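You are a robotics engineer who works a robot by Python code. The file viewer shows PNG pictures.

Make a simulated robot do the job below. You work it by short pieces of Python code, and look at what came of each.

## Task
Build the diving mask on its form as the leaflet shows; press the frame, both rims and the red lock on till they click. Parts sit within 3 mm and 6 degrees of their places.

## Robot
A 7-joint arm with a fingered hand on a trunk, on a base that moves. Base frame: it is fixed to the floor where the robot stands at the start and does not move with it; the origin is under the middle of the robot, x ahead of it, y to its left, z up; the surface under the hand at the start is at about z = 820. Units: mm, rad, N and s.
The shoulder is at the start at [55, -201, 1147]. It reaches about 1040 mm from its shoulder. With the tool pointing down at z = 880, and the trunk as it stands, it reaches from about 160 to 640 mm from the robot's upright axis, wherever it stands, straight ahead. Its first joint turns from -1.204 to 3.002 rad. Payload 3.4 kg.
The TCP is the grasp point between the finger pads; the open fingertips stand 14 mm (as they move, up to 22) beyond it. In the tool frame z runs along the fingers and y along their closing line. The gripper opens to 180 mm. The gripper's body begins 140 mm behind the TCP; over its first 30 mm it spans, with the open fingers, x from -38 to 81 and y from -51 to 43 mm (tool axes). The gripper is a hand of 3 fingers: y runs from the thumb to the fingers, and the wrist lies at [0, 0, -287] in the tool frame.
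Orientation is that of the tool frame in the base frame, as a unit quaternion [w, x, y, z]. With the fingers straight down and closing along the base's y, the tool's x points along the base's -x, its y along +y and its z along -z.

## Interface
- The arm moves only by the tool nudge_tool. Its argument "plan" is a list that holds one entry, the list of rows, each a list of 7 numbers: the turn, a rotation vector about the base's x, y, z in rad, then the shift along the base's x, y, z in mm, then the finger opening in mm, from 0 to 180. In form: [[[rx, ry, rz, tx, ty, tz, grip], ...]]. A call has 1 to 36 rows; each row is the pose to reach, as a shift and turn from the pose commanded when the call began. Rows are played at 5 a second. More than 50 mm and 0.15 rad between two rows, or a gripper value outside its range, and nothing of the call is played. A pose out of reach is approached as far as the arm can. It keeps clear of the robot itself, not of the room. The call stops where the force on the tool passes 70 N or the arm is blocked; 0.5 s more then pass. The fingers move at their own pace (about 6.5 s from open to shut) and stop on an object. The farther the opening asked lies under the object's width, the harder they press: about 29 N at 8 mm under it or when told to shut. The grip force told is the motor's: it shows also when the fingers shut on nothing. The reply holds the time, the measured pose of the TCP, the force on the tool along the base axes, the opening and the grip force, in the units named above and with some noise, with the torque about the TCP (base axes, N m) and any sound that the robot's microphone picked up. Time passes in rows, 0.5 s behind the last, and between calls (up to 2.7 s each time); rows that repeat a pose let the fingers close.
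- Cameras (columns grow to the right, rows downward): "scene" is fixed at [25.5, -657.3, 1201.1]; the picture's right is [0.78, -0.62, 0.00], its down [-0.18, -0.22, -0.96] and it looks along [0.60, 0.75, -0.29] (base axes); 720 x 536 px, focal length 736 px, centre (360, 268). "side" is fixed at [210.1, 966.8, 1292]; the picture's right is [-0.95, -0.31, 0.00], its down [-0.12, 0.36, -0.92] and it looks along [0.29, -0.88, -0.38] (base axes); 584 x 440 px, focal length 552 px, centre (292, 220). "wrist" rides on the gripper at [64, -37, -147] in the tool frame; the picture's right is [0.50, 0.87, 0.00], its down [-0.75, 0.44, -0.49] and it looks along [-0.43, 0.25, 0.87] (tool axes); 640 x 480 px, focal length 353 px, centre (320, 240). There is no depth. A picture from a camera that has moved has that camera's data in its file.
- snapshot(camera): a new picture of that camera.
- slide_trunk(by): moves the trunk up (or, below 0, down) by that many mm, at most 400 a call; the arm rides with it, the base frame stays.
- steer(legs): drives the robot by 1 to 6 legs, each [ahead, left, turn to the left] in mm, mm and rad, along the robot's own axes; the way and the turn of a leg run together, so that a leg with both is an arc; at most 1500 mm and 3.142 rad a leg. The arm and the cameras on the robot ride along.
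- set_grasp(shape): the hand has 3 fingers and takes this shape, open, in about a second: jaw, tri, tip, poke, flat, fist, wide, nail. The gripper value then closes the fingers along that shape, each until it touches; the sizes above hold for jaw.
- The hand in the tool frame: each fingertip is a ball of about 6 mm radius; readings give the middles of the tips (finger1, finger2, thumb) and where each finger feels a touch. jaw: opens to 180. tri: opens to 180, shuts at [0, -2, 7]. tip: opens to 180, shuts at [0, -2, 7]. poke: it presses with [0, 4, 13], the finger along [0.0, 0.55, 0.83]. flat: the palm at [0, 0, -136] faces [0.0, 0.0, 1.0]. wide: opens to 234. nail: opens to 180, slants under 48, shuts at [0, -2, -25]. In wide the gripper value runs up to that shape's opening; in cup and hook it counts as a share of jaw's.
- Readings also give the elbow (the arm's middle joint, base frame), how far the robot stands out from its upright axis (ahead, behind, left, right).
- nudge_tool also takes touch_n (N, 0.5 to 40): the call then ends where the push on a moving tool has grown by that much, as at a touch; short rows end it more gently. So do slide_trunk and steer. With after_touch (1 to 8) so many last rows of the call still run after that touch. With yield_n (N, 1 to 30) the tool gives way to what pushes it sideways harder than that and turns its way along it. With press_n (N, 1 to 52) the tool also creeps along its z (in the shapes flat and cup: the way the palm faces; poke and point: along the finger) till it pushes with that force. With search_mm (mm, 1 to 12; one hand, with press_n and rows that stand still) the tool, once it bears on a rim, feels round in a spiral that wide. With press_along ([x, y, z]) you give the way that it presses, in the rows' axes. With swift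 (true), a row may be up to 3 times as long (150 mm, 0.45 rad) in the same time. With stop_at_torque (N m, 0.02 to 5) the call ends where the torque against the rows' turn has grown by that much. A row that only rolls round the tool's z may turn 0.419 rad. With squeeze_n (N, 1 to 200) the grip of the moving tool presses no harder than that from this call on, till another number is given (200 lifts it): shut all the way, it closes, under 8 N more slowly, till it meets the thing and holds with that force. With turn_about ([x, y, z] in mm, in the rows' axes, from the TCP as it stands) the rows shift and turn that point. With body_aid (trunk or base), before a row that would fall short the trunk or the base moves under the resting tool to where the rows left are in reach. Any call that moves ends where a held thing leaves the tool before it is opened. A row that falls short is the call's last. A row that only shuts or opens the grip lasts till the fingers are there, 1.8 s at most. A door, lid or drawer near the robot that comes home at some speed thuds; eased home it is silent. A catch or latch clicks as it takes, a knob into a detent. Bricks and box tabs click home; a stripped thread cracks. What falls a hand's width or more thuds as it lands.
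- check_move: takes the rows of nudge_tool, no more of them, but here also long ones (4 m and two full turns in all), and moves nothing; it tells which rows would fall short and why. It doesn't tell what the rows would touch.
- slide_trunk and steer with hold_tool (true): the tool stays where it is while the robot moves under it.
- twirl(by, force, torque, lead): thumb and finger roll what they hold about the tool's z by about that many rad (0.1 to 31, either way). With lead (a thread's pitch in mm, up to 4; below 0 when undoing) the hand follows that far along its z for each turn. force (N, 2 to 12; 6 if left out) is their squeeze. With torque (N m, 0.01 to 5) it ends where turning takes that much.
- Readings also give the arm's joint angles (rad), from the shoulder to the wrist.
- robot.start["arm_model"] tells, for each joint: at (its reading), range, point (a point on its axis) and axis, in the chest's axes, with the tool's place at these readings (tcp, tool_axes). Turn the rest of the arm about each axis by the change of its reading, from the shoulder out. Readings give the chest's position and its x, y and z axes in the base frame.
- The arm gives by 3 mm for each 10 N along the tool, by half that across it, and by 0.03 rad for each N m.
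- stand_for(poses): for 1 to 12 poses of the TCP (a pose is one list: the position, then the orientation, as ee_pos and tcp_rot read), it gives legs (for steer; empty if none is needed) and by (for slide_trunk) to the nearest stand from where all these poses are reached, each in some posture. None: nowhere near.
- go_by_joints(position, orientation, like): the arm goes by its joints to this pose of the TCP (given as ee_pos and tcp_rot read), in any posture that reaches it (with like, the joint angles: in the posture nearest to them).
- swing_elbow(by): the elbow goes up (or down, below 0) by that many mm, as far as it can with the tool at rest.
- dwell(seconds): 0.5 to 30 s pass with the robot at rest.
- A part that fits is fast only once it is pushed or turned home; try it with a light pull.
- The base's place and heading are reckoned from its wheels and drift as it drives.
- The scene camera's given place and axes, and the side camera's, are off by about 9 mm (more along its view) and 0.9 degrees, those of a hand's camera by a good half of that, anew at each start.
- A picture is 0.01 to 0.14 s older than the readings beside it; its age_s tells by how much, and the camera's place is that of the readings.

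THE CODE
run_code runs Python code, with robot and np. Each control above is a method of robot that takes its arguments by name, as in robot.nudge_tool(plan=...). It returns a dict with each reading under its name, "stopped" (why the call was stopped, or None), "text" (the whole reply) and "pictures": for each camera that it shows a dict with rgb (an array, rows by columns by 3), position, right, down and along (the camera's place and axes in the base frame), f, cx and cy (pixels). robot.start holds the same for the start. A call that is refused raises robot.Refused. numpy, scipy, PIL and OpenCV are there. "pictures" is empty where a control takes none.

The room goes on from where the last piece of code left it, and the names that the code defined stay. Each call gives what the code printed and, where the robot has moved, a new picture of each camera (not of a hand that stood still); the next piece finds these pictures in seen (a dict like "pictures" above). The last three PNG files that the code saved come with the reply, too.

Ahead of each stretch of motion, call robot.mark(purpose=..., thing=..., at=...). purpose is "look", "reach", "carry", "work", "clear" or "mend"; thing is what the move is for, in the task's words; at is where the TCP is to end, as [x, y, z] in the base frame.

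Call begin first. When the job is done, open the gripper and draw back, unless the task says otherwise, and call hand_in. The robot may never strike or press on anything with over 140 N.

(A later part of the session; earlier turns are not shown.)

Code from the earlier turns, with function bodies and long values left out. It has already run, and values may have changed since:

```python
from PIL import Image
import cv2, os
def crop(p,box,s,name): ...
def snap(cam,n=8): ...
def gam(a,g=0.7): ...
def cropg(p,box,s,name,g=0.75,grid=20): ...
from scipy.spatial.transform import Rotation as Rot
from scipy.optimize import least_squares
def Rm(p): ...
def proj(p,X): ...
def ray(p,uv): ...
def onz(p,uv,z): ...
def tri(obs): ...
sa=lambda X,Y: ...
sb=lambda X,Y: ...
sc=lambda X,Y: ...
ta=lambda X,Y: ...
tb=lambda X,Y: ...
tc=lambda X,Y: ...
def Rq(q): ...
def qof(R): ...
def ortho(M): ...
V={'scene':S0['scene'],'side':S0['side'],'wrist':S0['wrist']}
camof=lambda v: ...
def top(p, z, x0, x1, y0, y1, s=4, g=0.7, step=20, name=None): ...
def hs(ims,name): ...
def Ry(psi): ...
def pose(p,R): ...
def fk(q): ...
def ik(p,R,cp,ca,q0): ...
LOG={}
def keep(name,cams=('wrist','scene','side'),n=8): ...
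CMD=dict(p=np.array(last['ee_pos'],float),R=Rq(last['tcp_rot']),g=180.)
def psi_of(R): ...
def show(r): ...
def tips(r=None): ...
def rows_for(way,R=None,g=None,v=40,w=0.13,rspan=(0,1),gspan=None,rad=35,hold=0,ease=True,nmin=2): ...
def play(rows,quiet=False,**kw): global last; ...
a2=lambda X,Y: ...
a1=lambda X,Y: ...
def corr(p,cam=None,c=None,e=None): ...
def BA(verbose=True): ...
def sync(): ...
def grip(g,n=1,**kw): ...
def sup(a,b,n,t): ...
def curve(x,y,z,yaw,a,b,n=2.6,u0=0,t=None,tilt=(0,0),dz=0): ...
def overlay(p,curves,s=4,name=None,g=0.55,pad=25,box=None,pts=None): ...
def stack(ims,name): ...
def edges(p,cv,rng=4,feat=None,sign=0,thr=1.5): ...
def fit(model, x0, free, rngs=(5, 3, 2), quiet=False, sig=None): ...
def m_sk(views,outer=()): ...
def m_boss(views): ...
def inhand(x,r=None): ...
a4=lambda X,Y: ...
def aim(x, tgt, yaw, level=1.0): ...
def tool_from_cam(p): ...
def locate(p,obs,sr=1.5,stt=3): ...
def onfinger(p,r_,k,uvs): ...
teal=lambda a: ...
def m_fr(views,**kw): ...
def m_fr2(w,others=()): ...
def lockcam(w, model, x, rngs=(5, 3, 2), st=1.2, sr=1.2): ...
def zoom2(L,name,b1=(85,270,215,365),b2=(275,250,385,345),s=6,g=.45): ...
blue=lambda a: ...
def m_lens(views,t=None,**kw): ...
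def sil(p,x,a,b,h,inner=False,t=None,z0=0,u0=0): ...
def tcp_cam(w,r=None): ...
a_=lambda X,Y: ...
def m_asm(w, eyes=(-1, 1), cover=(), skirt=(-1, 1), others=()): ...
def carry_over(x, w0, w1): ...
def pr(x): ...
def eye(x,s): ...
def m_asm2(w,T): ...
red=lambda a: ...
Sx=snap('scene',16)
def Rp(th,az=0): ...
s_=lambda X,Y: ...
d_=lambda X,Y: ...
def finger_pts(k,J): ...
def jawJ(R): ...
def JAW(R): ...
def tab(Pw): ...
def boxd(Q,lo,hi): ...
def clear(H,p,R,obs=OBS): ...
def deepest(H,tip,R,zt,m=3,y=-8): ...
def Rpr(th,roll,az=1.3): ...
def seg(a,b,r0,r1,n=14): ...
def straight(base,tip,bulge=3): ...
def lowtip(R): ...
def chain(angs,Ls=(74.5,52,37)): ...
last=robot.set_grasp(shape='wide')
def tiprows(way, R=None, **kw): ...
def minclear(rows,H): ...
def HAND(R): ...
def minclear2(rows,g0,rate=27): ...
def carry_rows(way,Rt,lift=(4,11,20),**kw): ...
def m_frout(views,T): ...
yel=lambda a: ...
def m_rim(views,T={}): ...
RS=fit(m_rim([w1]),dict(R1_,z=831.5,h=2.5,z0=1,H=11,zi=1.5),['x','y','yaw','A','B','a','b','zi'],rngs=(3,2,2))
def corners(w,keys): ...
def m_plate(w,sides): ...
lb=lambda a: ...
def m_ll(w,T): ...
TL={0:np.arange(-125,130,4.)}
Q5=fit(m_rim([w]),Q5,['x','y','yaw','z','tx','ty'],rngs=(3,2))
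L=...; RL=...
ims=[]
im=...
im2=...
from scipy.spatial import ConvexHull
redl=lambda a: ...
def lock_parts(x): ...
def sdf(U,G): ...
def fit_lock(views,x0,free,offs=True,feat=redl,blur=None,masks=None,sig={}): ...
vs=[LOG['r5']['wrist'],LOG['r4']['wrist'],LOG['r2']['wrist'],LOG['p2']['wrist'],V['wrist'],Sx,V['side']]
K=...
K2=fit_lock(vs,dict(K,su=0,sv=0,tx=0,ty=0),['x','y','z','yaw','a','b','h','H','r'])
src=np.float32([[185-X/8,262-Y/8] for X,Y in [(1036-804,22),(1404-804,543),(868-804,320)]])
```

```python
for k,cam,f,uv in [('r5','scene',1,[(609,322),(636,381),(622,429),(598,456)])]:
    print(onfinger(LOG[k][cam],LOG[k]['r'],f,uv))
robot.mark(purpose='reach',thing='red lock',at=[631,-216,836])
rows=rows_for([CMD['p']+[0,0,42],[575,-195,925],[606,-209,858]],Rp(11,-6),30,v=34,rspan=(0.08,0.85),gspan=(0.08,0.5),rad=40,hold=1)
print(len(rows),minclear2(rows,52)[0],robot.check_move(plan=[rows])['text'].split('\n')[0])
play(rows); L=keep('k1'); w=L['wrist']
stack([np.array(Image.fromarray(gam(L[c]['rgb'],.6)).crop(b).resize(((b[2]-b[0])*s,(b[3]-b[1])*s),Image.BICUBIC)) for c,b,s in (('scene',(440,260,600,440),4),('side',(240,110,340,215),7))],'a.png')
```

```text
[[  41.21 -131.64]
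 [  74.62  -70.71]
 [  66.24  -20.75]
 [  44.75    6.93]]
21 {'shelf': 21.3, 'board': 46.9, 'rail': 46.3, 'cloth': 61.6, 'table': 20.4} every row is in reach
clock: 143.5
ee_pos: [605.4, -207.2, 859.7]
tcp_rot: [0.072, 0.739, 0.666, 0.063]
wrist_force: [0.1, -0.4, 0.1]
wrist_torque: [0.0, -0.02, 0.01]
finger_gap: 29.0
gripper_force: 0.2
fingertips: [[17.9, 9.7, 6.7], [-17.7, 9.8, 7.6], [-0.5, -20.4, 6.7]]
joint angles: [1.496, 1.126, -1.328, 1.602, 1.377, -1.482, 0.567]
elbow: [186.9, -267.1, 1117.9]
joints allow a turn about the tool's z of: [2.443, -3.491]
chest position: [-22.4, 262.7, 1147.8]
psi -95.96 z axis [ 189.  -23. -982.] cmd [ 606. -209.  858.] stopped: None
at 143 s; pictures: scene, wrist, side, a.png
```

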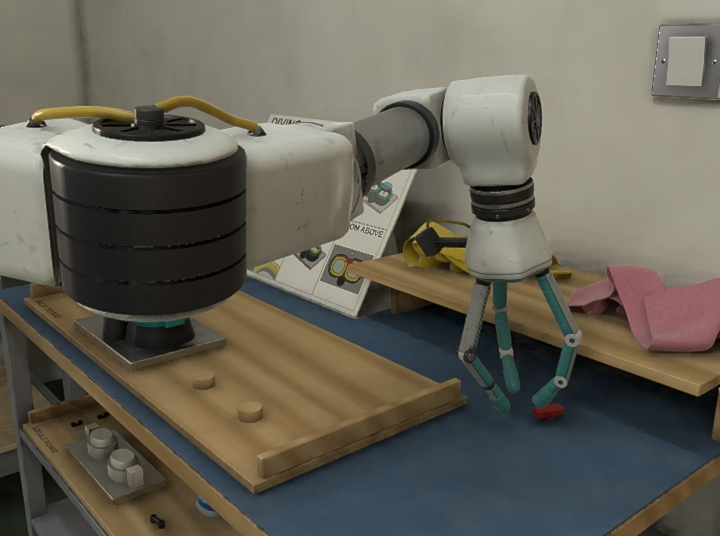

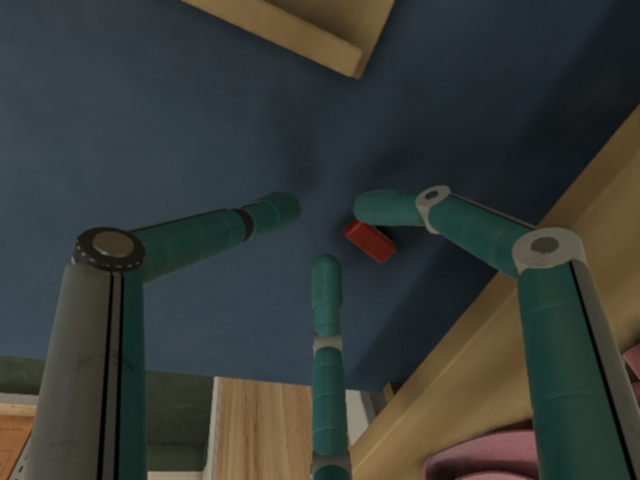

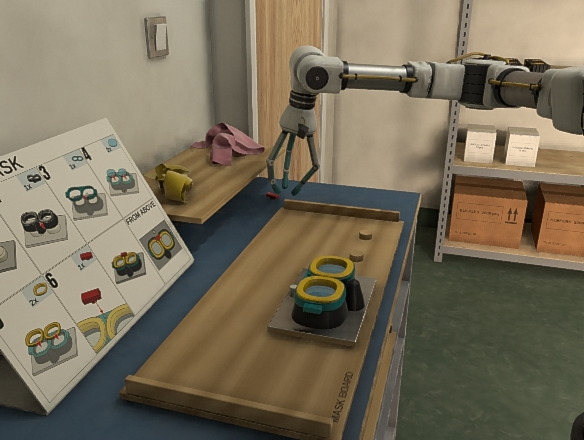

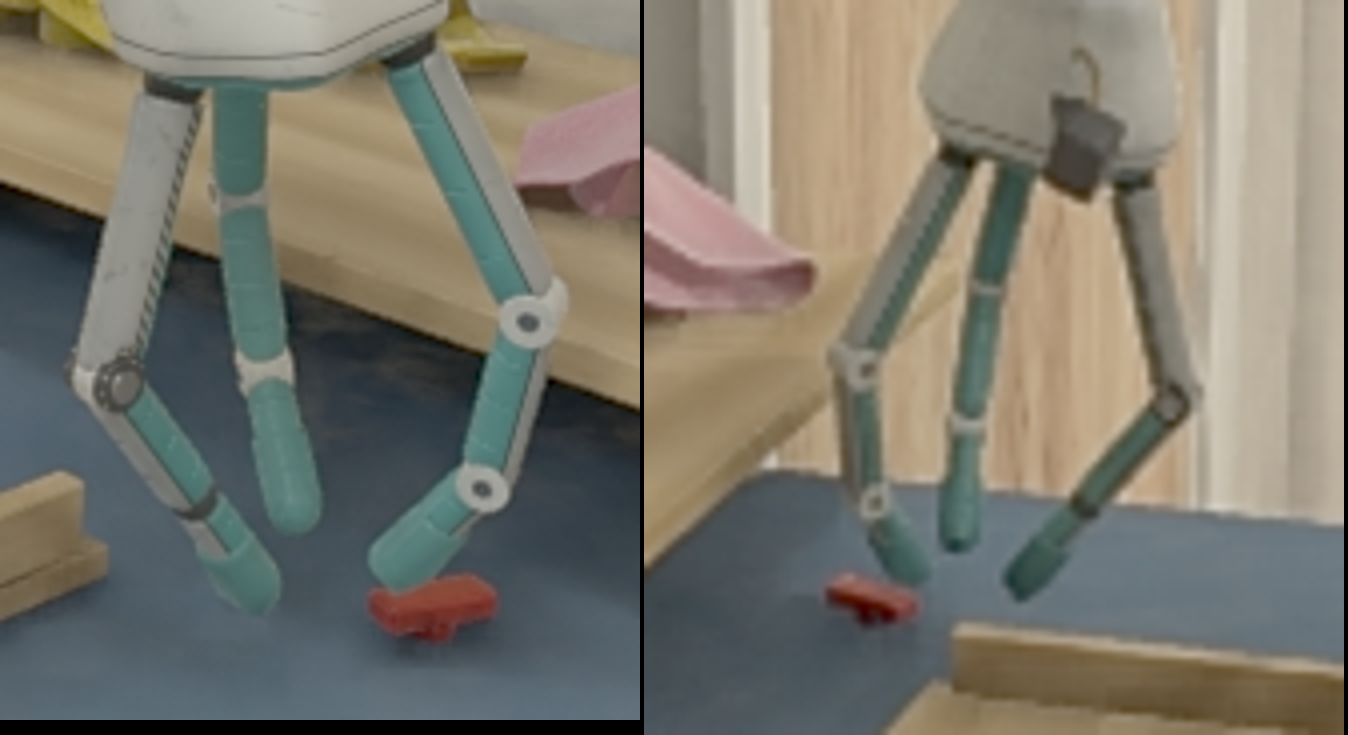

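```python
r_=dict(L['r'],ee_pos=tcp_cam(w)); print(r_['ee_pos'])
print('f2 scene',onfinger(L['scene'],L['r'],1,[(440+535/4,260+312/4),(440+488/4,260+480/4),(440+402/4,260+560/4)]))
print('f1 side',onfinger(L['side'],L['r'],0,[(240+(855-644)/7,110+364/7),(240+(868-644)/7,110+497/7),(240+(910-644)/7,110+567/7)]))
def onfinger_off(p,r_,k,uvs,off):
    R=Rq(r_['tcp_rot']); e=np.array(r_['ee_pos']); a=np.radians([30,150,270][k]); rad=R.apply([np.cos(a),np.sin(a),0]); zz=R.apply([0,0,1]); n=np.cross(rad,zz)
    q=corr(p); n=n*np.sign((q['position']-e)@n); d=ray(q,uvs); X=q['position']+d*(((e+off*n-q['position'])@n)/(d@n))[:,None]
    return np.c_[(X-e)@rad,(X-e)@zz]
print('f1 wrist cap centre / outer edge / J3',onfinger_off(w,r_,0,[(544,245),(584,250),(430,194)],8.5))
print('shelf top edge',onz(corr(w),[(640,140),(400,450)],909),'bottom',onz(corr(w),[(639,104),(541,221),(497,272),(352,444)],899))
K3=fit_lock([w],dict(K2,z=832.4,a=16.3,b=6.5,h=8,H=12,r=5.6),['x','y','yaw'],offs=False,masks=[lambda G:(G[...,1]>226)|(G[...,0]<352)])
K4=fit_lock([Sx,V['side']],dict(K3),['x','y','z','yaw'],offs=False)
cropg(w,(260,170,420,300),6,'a.png',g=.55,grid=10)
```

```text
[ 604.25 -209.39  859.58]
f2 scene [[ 62.18 -69.26]
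 [ 48.21 -19.22]
 [ 24.57   8.37]]
f1 side [[ 59.44 -69.45]
 [ 44.72 -20.3 ]
 [ 21.8    8.39]]
f1 wrist cap centre / outer edge / J3 [[ 59.7  -72.7 ]
 [ 64.52 -78.92]
 [ 45.98 -24.85]]
shelf top edge [[ 653.55 -124.11  909.  ]
 [ 678.9  -296.18  909.  ]] bottom [[ 655.8  -115.24  899.  ]
 [ 656.99 -157.86  899.  ]
 [ 657.12 -182.24  899.  ]
 [ 659.92 -311.68  899.  ]]
{'x': 644.63, 'y': -221.96, 'z': 832.4, 'yaw': -18.29, 'a': 16.3, 'b': 6.5, 'h': 8.0, 'H': 12.0, 'r': 5.6, 'su': 0.0, 'sv': 0.0, 'tx': 0.0, 'ty': 0.0} cost 12.0 [0. 0.]
{'x': 644.22, 'y': -221.03, 'z': 832.92, 'yaw': -20.48, 'a': 16.3, 'b': 6.5, 'h': 8.0, 'H': 12.0, 'r': 5.6, 'su': 0.0, 'sv': 0.0, 'tx': 0.0, 'ty': 0.0} cost 14.4 [ 0. -0. -0.  0.]
at 143 s; pictures: a.png
```

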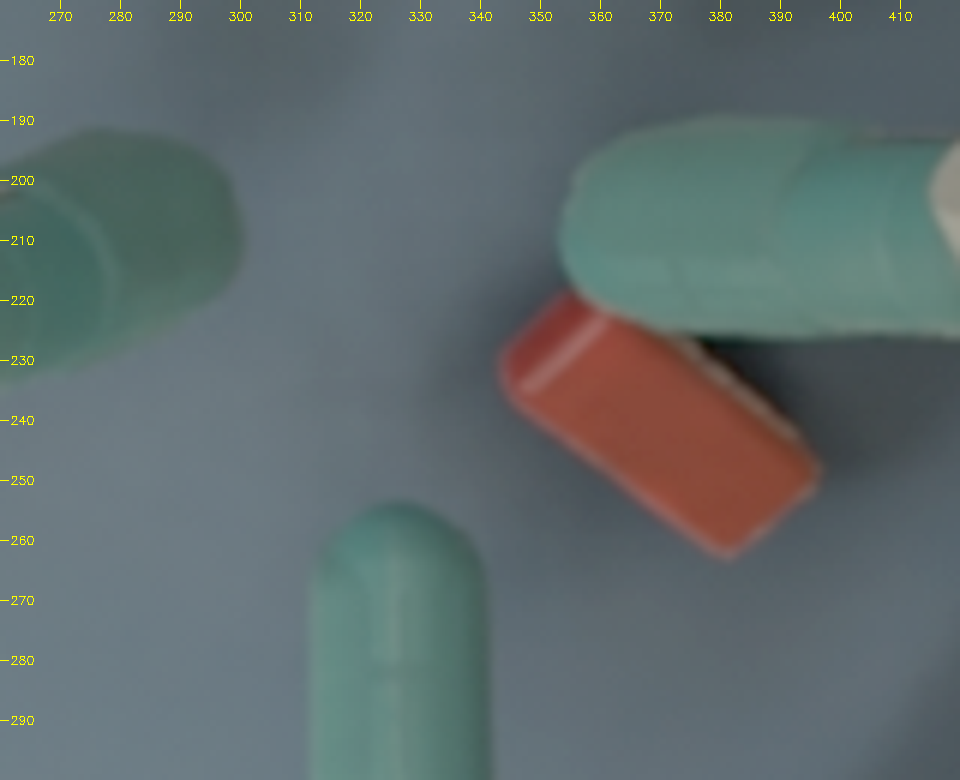

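```python
d=CMD['p']-tcp_cam(w); print(d)
rows=rows_for([np.array([619,-218.2,848])+d,np.array([623.5,-218.2,841])+d],Rp(10,1.0),23,v=8,rad=8,hold=1)
play(rows); L=keep('k2'); w=L['wrist']; r_=dict(last,ee_pos=tcp_cam(w)); print(r_['ee_pos'],tips(r_))
print(proj(corr(w),tips(r_)))
bx,cy=lock_parts(dict(K3,yaw=-19.5))
stack([overlay(w,[bx,tips(r_)],5,pad=35,g=.55)]+[np.array(Image.fromarray(gam(L[c]['rgb'],.6)).crop(b).resize(((b[2]-b[0])*s,(b[3]-b[1])*s),Image.BICUBIC)) for c,b,s in (('scene',(490,340,610,440),5),('side',(245,140,300,210),7))],'a.png')
```

```text
[ 1.75  0.39 -1.58]
clock: 145.0
ee_pos: [623.2, -219.0, 838.1]
tcp_rot: [0.061, 0.698, 0.711, 0.062]
wrist_force: [1.0, 0.1, -0.7]
wrist_torque: [0.01, 0.04, -0.01]
finger_gap: 21.9
gripper_force: 0.0
fingertips: [[14.8, 8.3, 6.3], [-16.1, 9.6, 7.8], [0.4, -19.0, 7.3]]
joint angles: [1.482, 1.07, -1.33, 1.463, 1.398, -1.454, 0.365]
elbow: [204.8, -255.9, 1109.6]
joints allow a turn about the tool's z of: [2.618, -3.316]
chest position: [-22.1, 262.7, 1147.8]
psi -88.94 z axis [ 173.    3. -985.] cmd [ 625.25 -217.81  839.42] stopped: None
[ 624.03 -220.08  838.61] [[ 633.02 -205.11  833.84]
 [ 635.13 -235.98  832.59]
 [ 606.58 -220.    828.12]]
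[[358.94 213.56]
 [327.43 261.8 ]
 [292.36 210.53]]
at 145 s; pictures: scene, wrist, side, a.png
```

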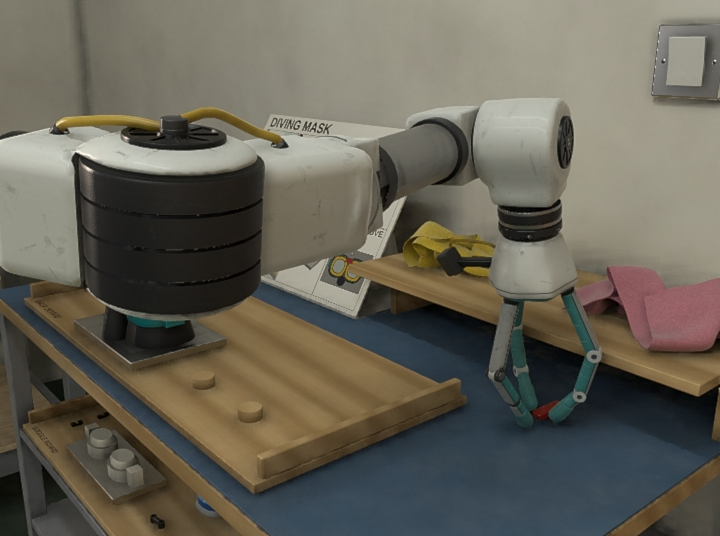

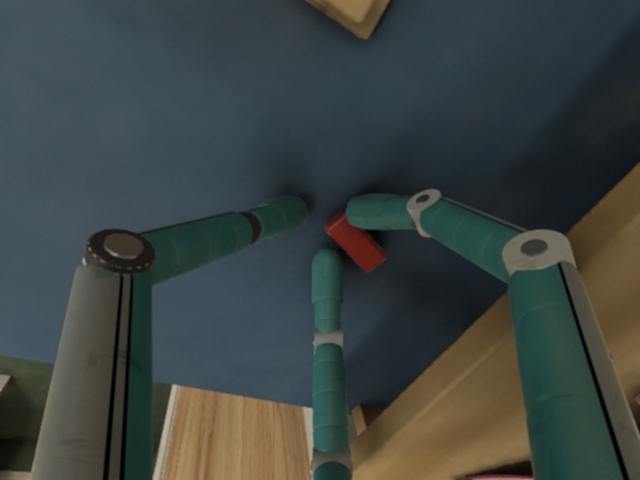

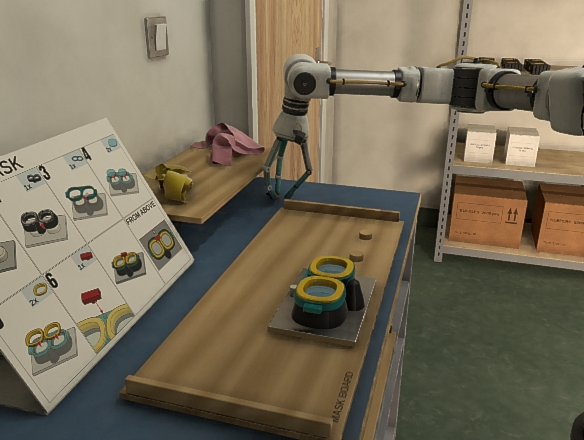

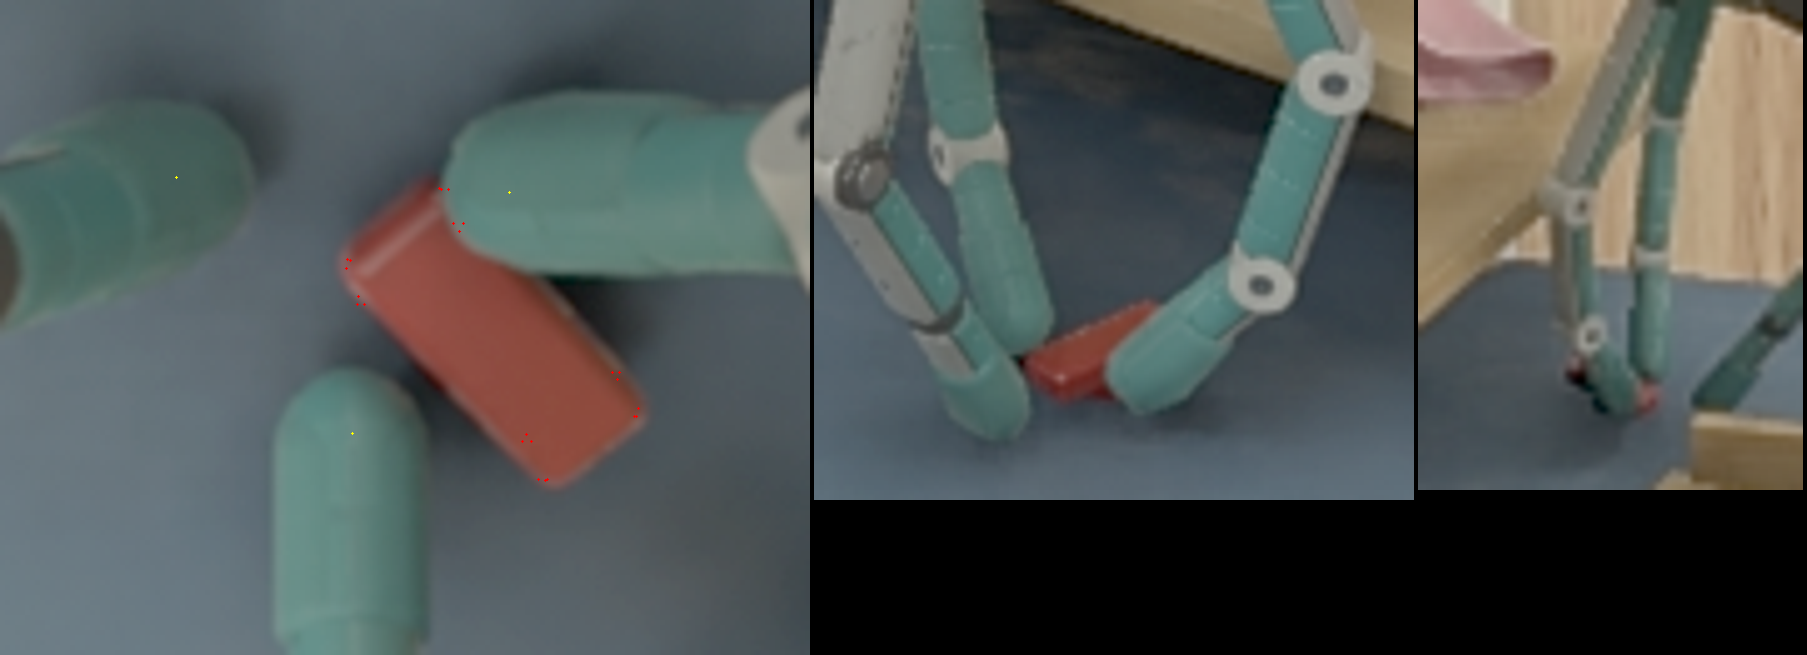

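```python
play([[0,0,0,1.5,1.0,-0.5,17],[0,0,0,2.7,1.5,-2.0,17]],quiet=True); print(last['ee_pos'],last['wrist_force'],last.get('touch'),last['fingertips']); keep('k3',n=4)
if abs(last['wrist_force'][0])<4 and last['wrist_force'][2]<5:
    grip(0,3,squeeze_n=5); L=keep('k4'); w=L['wrist']; r_=dict(last,ee_pos=tcp_cam(w)); print(r_['ee_pos'],tips(r_))
    stack([overlay(w,[bx,tips(r_)],5,pad=35,g=.55)]+[np.array(Image.fromarray(gam(L[c]['rgb'],.6)).crop(b).resize(((b[2]-b[0])*s,(b[3]-b[1])*s),Image.BICUBIC)) for c,b,s in (('scene',(505,370,595,440),7),('side',(250,160,295,210),7))],'a.png')
```

```text
[625.8, -217.3, 838.6] [-0.3, -0.1, 2.8] [[8.5, 4.4, 10.9], [-6.5, 5.1, 7.6], None] [[9.8, 4.4, 5.6], [-10.5, 4.6, 6.0], [0.2, -10.6, 5.6]]
clock: 147.7
ee_pos: [625.8, -217.4, 838.9]
tcp_rot: [0.061, 0.698, 0.711, 0.062]
wrist_force: [0.7, 0.2, -0.2]
mean force: [0.19, -0.28, 0.17]
wrist_torque: [0.01, -0.01, -0.02]
finger_gap: 2.5
gripper_force: 4.4
fingertips: [[7.9, 2.9, 7.5], [-9.4, 4.8, 8.1], [-0.1, -5.0, 5.8]]
touch: [[4.0, 3.9, 8.3], [-3.8, 3.1, 7.7], [-0.6, -0.1, 7.0]]
joint angles: [1.503, 1.066, -1.363, 1.457, 1.408, -1.44, 0.368]
elbow: [205.8, -255.3, 1112.8]
joints allow a turn about the tool's z of: [2.618, -3.316]
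chest position: [-22.0, 262.7, 1147.3]
psi -88.94 z axis [ 173.    3. -985.] cmd [ 627.95 -216.31  837.42] stopped: None
[ 626.53 -219.98  836.81] [[ 630.54 -212.    829.92]
 [ 632.83 -229.27  829.66]
 [ 622.61 -220.15  830.23]]
at 148 s; pictures: scene, wrist, side, a.png
```

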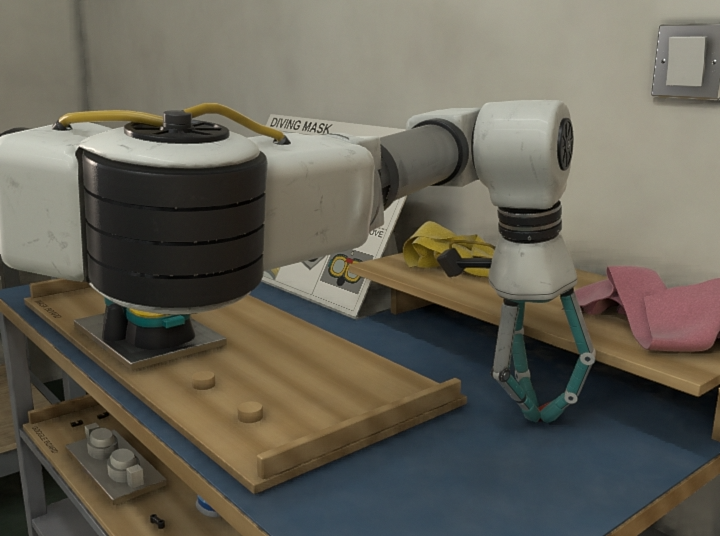

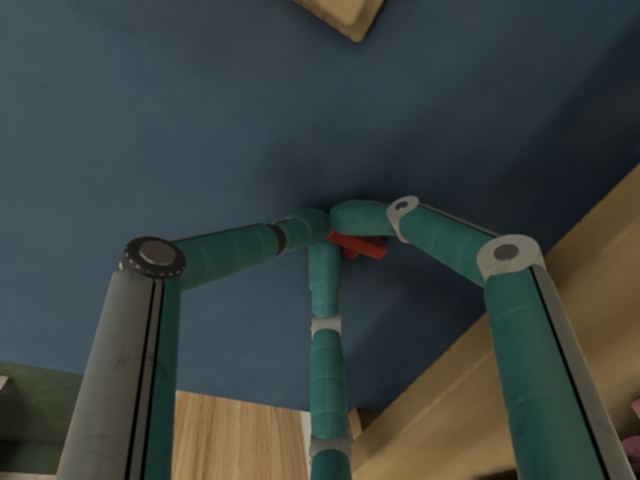

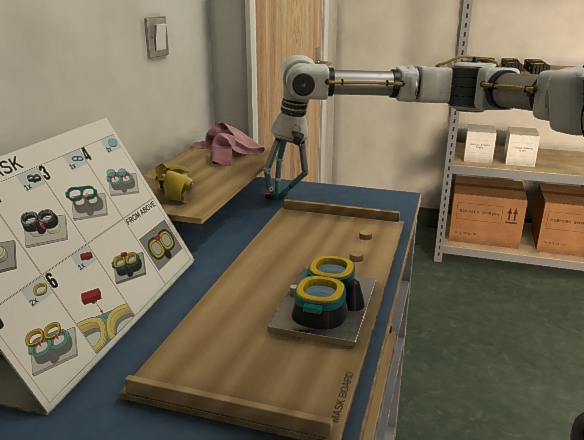

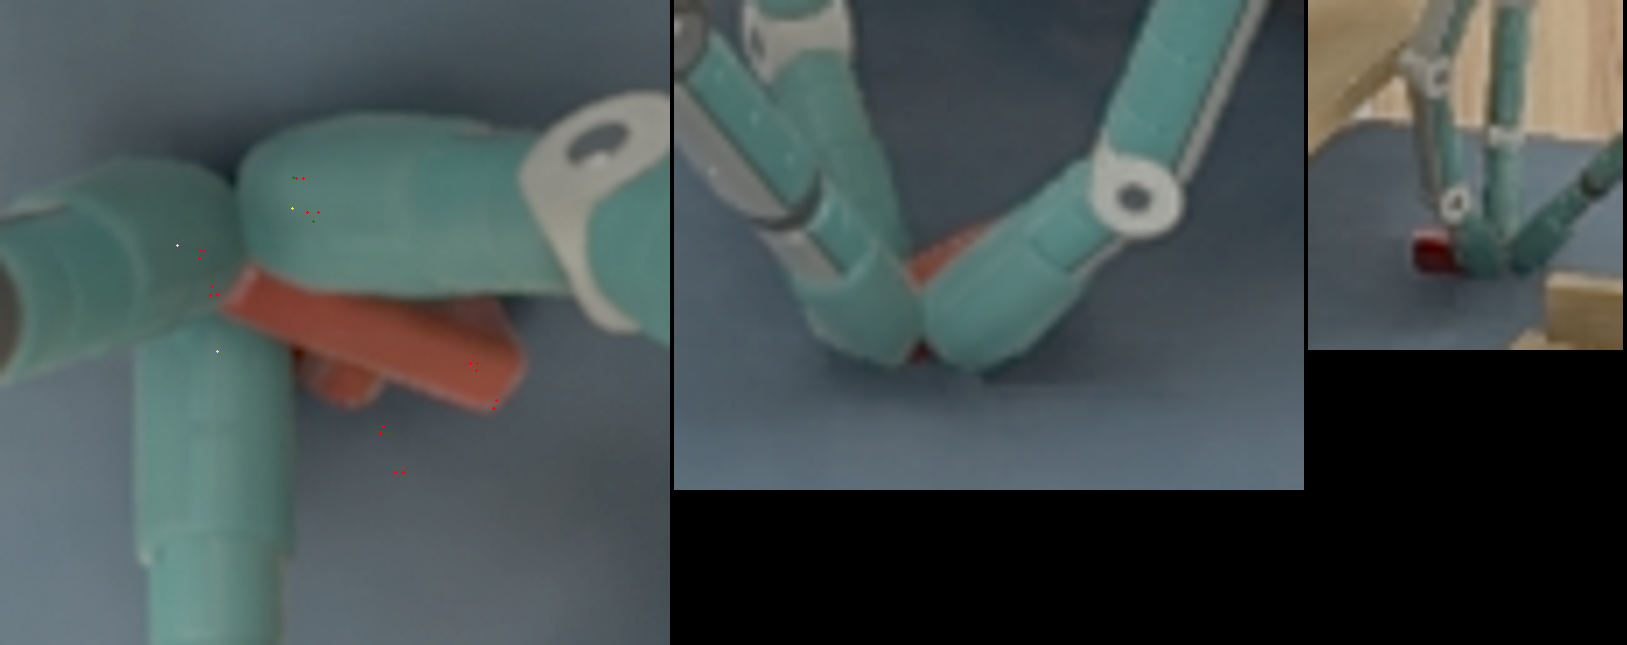

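```python
def lockR(x): return Rot.from_euler('ZYX',[x['yaw'],x.get('pitch',0),x.get('roll',0)],degrees=True)
def lock_parts(x):
    # origin: middle of the bar
    R=lockR(x); c=np.array([x['x'],x['y'],x['z']]); r=0.7; h=x['h']/2; box=[]
    for a in (-1,1):
        for b in (-1,1):
            for zz,sg in ((h,-1),(-h,1)):
                box+=[[a*x['a'],b*(x['b']-r),zz+sg*r],[a*(x['a']-r),b*x['b'],zz+sg*r],[a*(x['a']-r),b*(x['b']-r),zz]]
    t=np.radians(np.arange(0,360,15)); cyl=np.vstack([np.c_[x['r']*np.cos(t),x['r']*np.sin(t),np.full(len(t),zz)] for zz in (-h,h-x['H'])])
    return R.apply(box)+c,R.apply(cyl)+c
def fmask(p,dil=2):
    a=p['rgb'].astype(float); m=((a[...,1]-a[...,0]>14)&(a[...,1]>a[...,2]-1)).astype(np.uint8)
    m=cv2.dilate(m,np.ones((2*dil+1,2*dil+1),np.uint8))
    return lambda G:1.-m[G[...,1].astype(int),G[...,0].astype(int)]
def wire(x):
    R=lockR(x); c=np.array([x['x'],x['y'],x['z']]); e=np.array([x['a'],x['b'],x['h']/2]); out=[]
    for ax in range(3):
        for s1 in (-1,1):
            for s2 in (-1,1):
                for t in np.linspace(-1,1,int(e[ax]*1.2)+2):
                    v=[s1,s2]; v.insert(ax,t); out.append(np.array(v)*e)
    return [R.apply(out)+c,lock_parts(x)[1][24:]]
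vs=[w,L['scene'],L['side']]
KL=dict(a=16.3,b=6.4,h=8,H=12,r=5.6)
K5=fit_lock(vs,dict(KL,x=644,y=-219,z=828,yaw=4,pitch=0,roll=-90),['x','y','z','yaw','pitch','roll'],masks=[fmask(w,2),fmask(L['scene'],1),fmask(L['side'],0)],sig=dict(z=3,pitch=10))
stack([overlay(p,wire(K5),s,pad=14,g=.55) for p,s in zip(vs,(6,7,9))],'a.png')
cropg(LOG['k3']['wrist'],(280,170,420,300),4,'b.png',g=.55)
D6=LOG['d6']; print('wrist centre',np.array(D6['r']['ee_pos'])+Rq(D6['r']['tcp_rot']).apply([0,0,-287]))
D4=LOG['d4']; wc=np.array(D4['r']['ee_pos'])+Rq(D4['r']['tcp_rot']).apply([0,0,-287]); print(wc,tri([(corr(D4['scene']),(398,428)),(corr(D4['side']),(408,157))]))
```

```text
{'a': 16.3, 'b': 6.4, 'h': 8.0, 'H': 12.0, 'r': 5.6, 'x': 645.71, 'y': -217.38, 'z': 827.71, 'yaw': 9.14, 'pitch': -7.58, 'roll': -94.4} cost 128.5 [-4.6  3.7 -2.8  0.7 -1.4 -0.3]
wrist centre [430.92 -13.   998.56]
[ 379.6  -262.25 1030.76] [ 341.81 -303.7   938.58]
at 148 s; pictures: a.png, b.png
```

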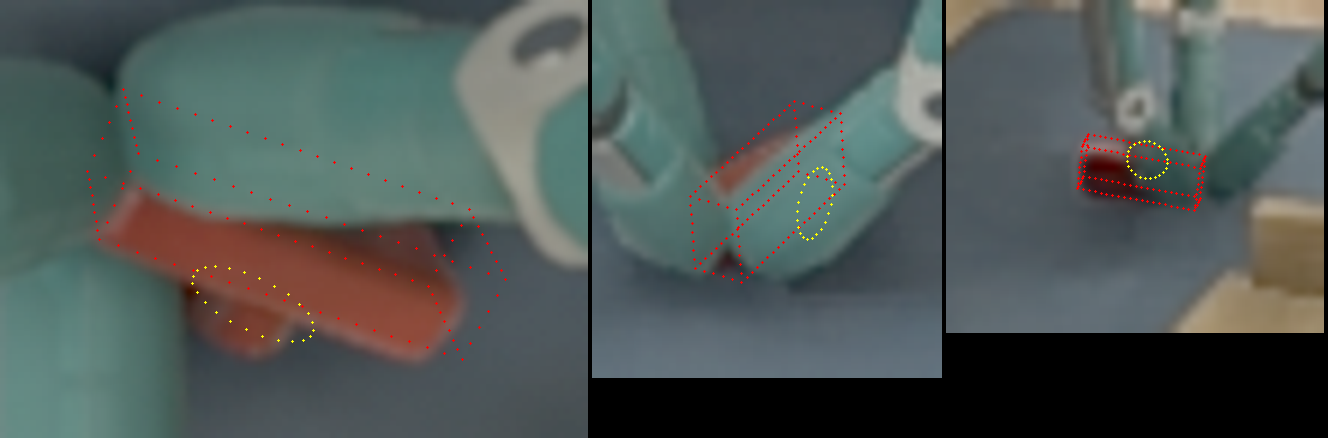

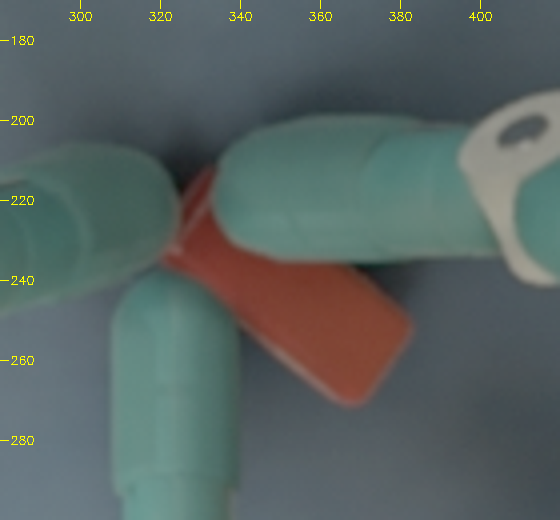

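```python
import inspect
print(KL); print(K5); print(CMD)
print(last['text'])
for c in ['wrist','scene','side']:
    r=robot.snapshot(camera=c)
    from PIL import Image
    Image.fromarray(r['pictures'][c]['rgb']).save(f'now_{c}.png')
```

```text
{'a': 16.3, 'b': 6.4, 'h': 8, 'H': 12, 'r': 5.6}
{'a': 16.3, 'b': 6.4, 'h': 8, 'H': 12, 'r': 5.6, 'x': np.float64(645.7084976930381), 'y': np.float64(-217.38365683272218), 'z': np.float64(827.7087434279837), 'yaw': np.float64(9.14203918826356), 'pitch': np.float64(-7.5765944277439665), 'roll': np.float64(-94.3966935377302)}
{'p': array([ 627.95, -216.31,  837.42]), 'R': Rotation.from_matrix(array([[-0.02,  0.98,  0.17],
                            [ 1.  ,  0.02,  0.  ],
                            [-0.  ,  0.17, -0.98]])), 'g': 0}
clock: 147.7
ee_pos: [625.8, -217.4, 838.9]
tcp_rot: [0.061, 0.698, 0.711, 0.062]
wrist_force: [0.7, 0.2, -0.2]
mean force: [0.19, -0.28, 0.17]
wrist_torque: [0.01, -0.01, -0.02]
finger_gap: 2.5
gripper_force: 4.4
shape: wide
fingertips: [[7.9, 2.9, 7.5], [-9.4, 4.8, 8.1], [-0.1, -5.0, 5.8]]
touch: [[4.0, 3.9, 8.3], [-3.8, 3.1, 7.7], [-0.6, -0.1, 7.0]]
joint angles: [1.503, 1.066, -1.363, 1.457, 1.408, -1.44, 0.368]
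elbow: [205.8, -255.3, 1112.8]
joints allow a turn about the tool's z of: [2.618, -3.316]
trunk travel left (down, up): [-254.0, 288.0]
robot x, y, heading: [-57.7, 274.3, 0.002]
stands out: [714.0, 270.0, 262.0, 601.0]
chest position: [-22.0, 262.7, 1147.3]
chest axes: [[0.9925, 0.0026, -0.1223], [-0.0019, 1.0, 0.0057], [0.1223, -0.0054, 0.9925]]
at 148 s; pictures: now_wrist.png, now_scene.png, now_side.png
```

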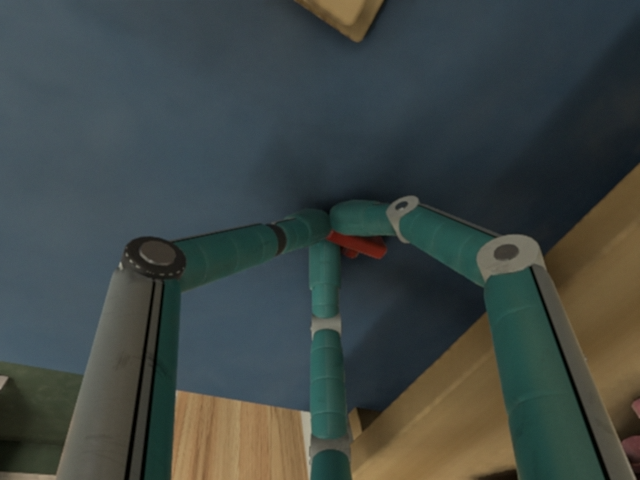

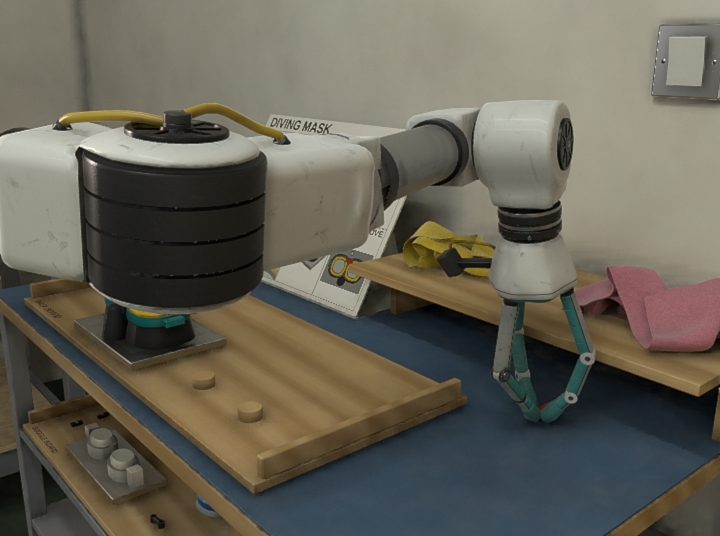

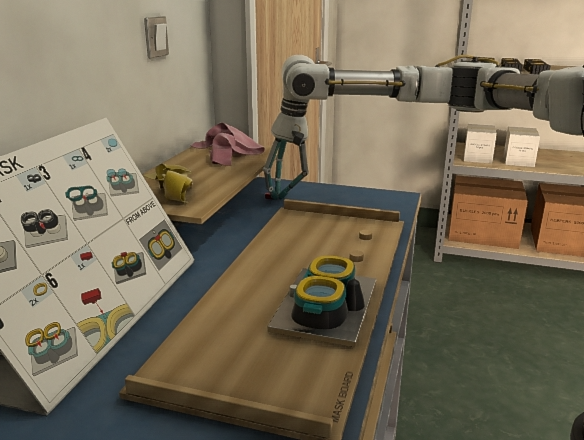

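```python
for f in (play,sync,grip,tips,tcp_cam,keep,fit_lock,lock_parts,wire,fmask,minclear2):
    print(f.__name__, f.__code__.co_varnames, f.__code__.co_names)
p0=CMD['p'].copy()
rows=rows_for([p0+[-8,0,6],p0+[-62,-5,7],p0+[-70,-6,0.5]],R=Rp(8,1.0),v=16,rad=10,rspan=(0.3,0.9))
print(np.round(np.array(rows),3))
print(robot.check_move(plan=[rows])['text'])
print(minclear2(rows,2.5))
print(tips())
print(RS if 'RS' in globals() else None)
```

```text
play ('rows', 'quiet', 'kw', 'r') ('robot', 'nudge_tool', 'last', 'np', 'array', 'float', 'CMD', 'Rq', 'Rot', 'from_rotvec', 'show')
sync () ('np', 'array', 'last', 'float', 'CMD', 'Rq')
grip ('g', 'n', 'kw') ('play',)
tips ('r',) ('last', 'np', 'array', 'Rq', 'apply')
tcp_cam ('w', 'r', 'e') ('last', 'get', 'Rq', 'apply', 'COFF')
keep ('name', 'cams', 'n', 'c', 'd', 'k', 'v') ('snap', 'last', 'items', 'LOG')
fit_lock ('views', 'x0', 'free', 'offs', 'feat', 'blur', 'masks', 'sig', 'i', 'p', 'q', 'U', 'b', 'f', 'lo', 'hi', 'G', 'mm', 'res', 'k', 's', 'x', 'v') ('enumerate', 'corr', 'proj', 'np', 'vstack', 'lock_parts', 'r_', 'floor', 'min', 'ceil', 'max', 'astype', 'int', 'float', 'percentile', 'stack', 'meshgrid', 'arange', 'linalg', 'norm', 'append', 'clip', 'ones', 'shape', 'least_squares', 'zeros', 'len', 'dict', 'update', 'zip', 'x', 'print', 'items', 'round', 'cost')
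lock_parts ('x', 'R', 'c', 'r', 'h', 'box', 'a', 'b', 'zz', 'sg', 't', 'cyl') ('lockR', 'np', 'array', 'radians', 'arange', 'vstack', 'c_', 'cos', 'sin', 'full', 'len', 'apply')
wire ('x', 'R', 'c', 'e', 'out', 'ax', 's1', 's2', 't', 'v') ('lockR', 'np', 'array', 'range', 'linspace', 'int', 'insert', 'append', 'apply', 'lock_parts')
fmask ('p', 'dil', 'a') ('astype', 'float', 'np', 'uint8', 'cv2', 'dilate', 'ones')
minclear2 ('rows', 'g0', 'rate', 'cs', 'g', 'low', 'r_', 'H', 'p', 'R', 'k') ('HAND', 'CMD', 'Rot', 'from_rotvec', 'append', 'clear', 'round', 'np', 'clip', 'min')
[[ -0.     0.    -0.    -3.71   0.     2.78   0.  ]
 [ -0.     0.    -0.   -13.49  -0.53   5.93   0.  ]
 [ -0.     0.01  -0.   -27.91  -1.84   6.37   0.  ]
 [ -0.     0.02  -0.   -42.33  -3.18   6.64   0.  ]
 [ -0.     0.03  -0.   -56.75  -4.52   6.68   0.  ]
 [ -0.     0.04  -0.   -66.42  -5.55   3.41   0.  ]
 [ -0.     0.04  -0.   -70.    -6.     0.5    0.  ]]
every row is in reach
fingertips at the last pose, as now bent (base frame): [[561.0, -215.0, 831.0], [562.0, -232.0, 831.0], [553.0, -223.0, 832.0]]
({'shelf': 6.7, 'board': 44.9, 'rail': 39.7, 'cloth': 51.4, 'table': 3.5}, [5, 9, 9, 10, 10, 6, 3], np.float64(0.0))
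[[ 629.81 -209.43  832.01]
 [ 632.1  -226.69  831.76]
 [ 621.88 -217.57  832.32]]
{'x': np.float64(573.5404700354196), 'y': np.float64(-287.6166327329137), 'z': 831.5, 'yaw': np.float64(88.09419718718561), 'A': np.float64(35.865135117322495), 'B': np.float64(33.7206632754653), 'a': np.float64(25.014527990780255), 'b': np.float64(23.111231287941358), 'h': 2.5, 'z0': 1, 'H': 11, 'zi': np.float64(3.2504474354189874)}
at 148 s; pictures: scene, wrist, side
```

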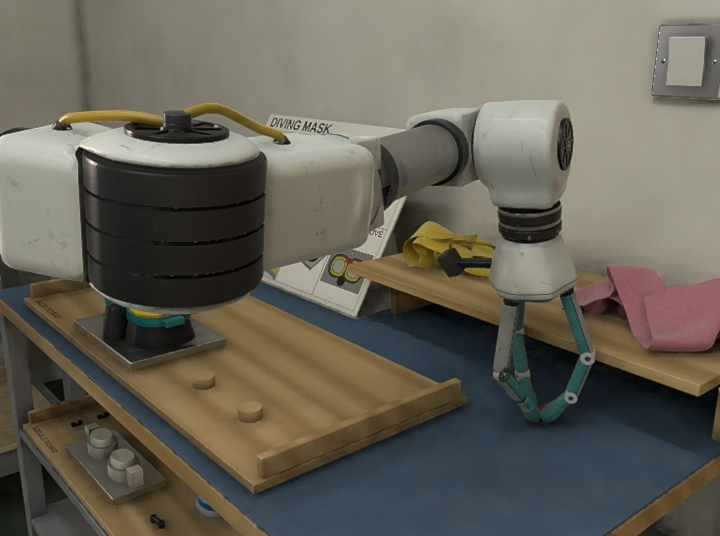

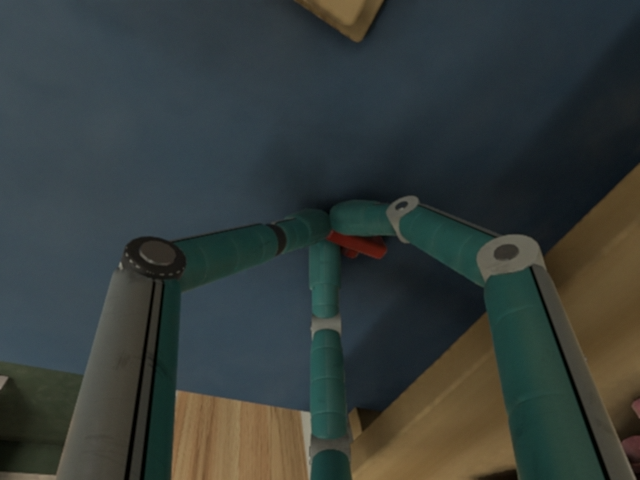

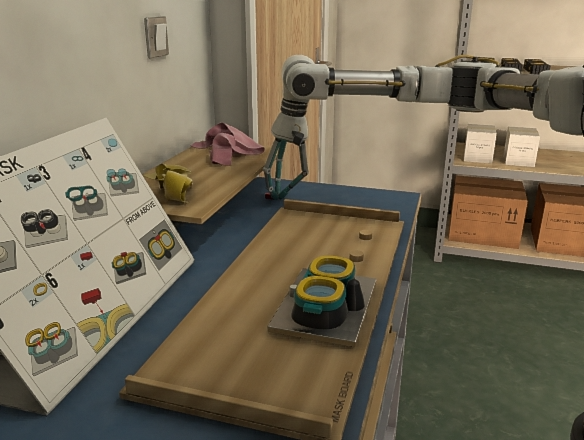

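```python
p0=CMD['p'].copy()
rows=rows_for([p0+[-8,0,6],p0+[-72,-8,7],p0+[-80,-9,0.0]],R=Rp(8,1.0),v=18,rad=10,rspan=(0.3,0.9))
robot.mark(purpose='mend',thing='red lock',at=[float(v) for v in p0+[-80,-9,0]])
play(rows)
keep('k6')
print(tips())
L=LOG['k6']
print(L.keys())
for c in ['wrist','scene']:
    print(c, proj(L[c],np.array([[564,-228,827]])))
```

```text
clock: 149.5
ee_pos: [545.9, -226.2, 838.5]
tcp_rot: [0.049, 0.699, 0.711, 0.05]
wrist_force: [0.1, -0.2, 0.8]
wrist_torque: [-0.04, 0.01, 0.01]
finger_gap: 2.1
gripper_force: 4.8
fingertips: [[7.1, 2.8, 7.4], [-8.3, 4.1, 8.0], [-0.1, -5.0, 5.8]]
touch: [[3.5, 3.7, 8.0], [-4.0, 4.2, 8.0], [0.1, 0.0, 7.0]]
joint angles: [1.454, 1.258, -1.337, 1.723, 1.436, -1.464, 0.442]
elbow: [139.7, -286.9, 1118.6]
joints allow a turn about the tool's z of: [2.443, -3.316]
chest position: [-22.6, 262.4, 1147.4]
psi -89.02 z axis [ 140.    3. -990.] cmd [ 547.95 -225.31  837.42] stopped: None
[[ 549.59 -219.03  831.57]
 [ 551.22 -234.41  831.15]
 [ 541.76 -226.37  832.06]]
dict_keys(['wrist', 'scene', 'side', 'r'])
wrist [[345.71 224.95]]
scene [[510.59 432.01]]
at 150 s; pictures: scene, wrist, side
```

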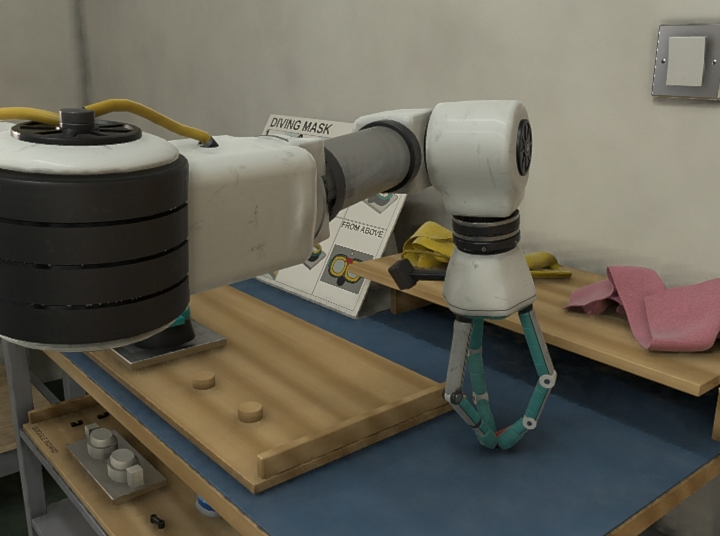

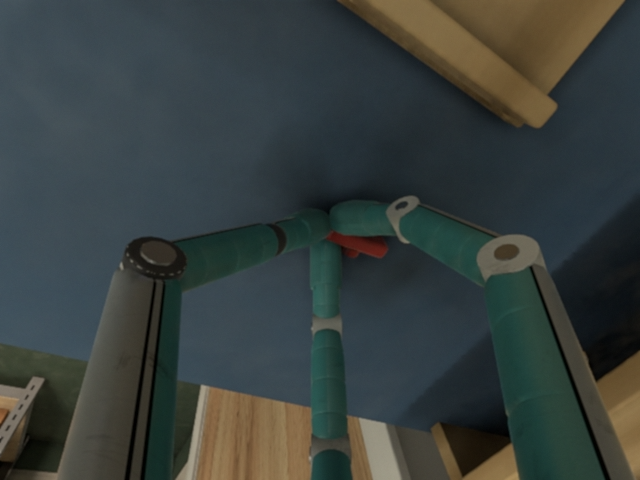

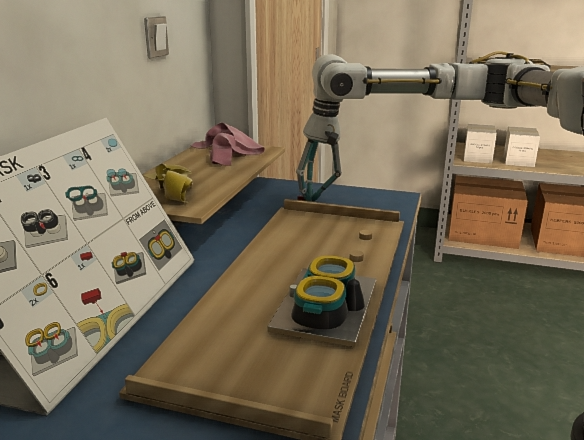

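```python
p0=CMD['p'].copy()
tgt=np.array([564.5,-221.0,851.0])
robot.mark(purpose='mend',thing='red lock',at=[float(v) for v in tgt])
rows=[[0,0,0,0,0,0,14]]+rows_for([p0+[0,0,17],tgt+[0,0,4],tgt],R=Ry(-171),g=14,v=8,w=0.14,rad=5,rspan=(0.25,1.0),gspan=(0,0.01))
for r_ in rows: r_[6]=14
print(np.round(np.array(rows),2))
print(robot.check_move(plan=[rows])['text'])
print(minclear2(rows,2.5))
```

```text
[[ 0.    0.    0.    0.    0.    0.   14.  ]
 [ 0.    0.   -0.    0.    0.    0.8  14.  ]
 [ 0.    0.   -0.    0.    0.    2.6  14.  ]
 [ 0.    0.   -0.    0.    0.    5.09 14.  ]
 [ 0.    0.   -0.    0.    0.    7.59 14.  ]
 [ 0.    0.01 -0.07  0.    0.   10.08 14.  ]
 [ 0.01  0.02 -0.21  0.02  0.01 12.58 14.  ]
 [ 0.02  0.03 -0.34  0.63  0.16 14.97 14.  ]
 [ 0.03  0.04 -0.48  2.38  0.62 16.63 14.  ]
 [ 0.04  0.05 -0.61  4.72  1.23 17.16 14.  ]
 [ 0.05  0.06 -0.75  7.14  1.86 17.25 14.  ]
 [ 0.06  0.07 -0.88  9.55  2.49 17.33 14.  ]
 [ 0.07  0.08 -1.02 11.96  3.12 17.42 14.  ]
 [ 0.08  0.09 -1.15 14.37  3.75 17.28 14.  ]
 [ 0.09  0.11 -1.29 16.43  4.28 16.16 14.  ]
 [ 0.09  0.11 -1.39 16.55  4.31 14.38 14.  ]
 [ 0.1   0.12 -1.43 16.55  4.31 13.58 14.  ]]
every row is in reach
fingertips at the last pose, as now bent (base frame): [[572.0, -224.0, 845.0], [556.0, -227.0, 844.0], [563.0, -217.0, 846.0]]
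({'shelf': 27.8, 'board': 43.5, 'rail': 32.8, 'cloth': 59.4, 'table': 2.8}, [3, 3, 5, 7, 10, 12, 15, 17, 19, 20, 20, 20, 21, 21, 20, 18, 17], np.float64(14.0))
at 150 s; pictures: scene, wrist, side
```

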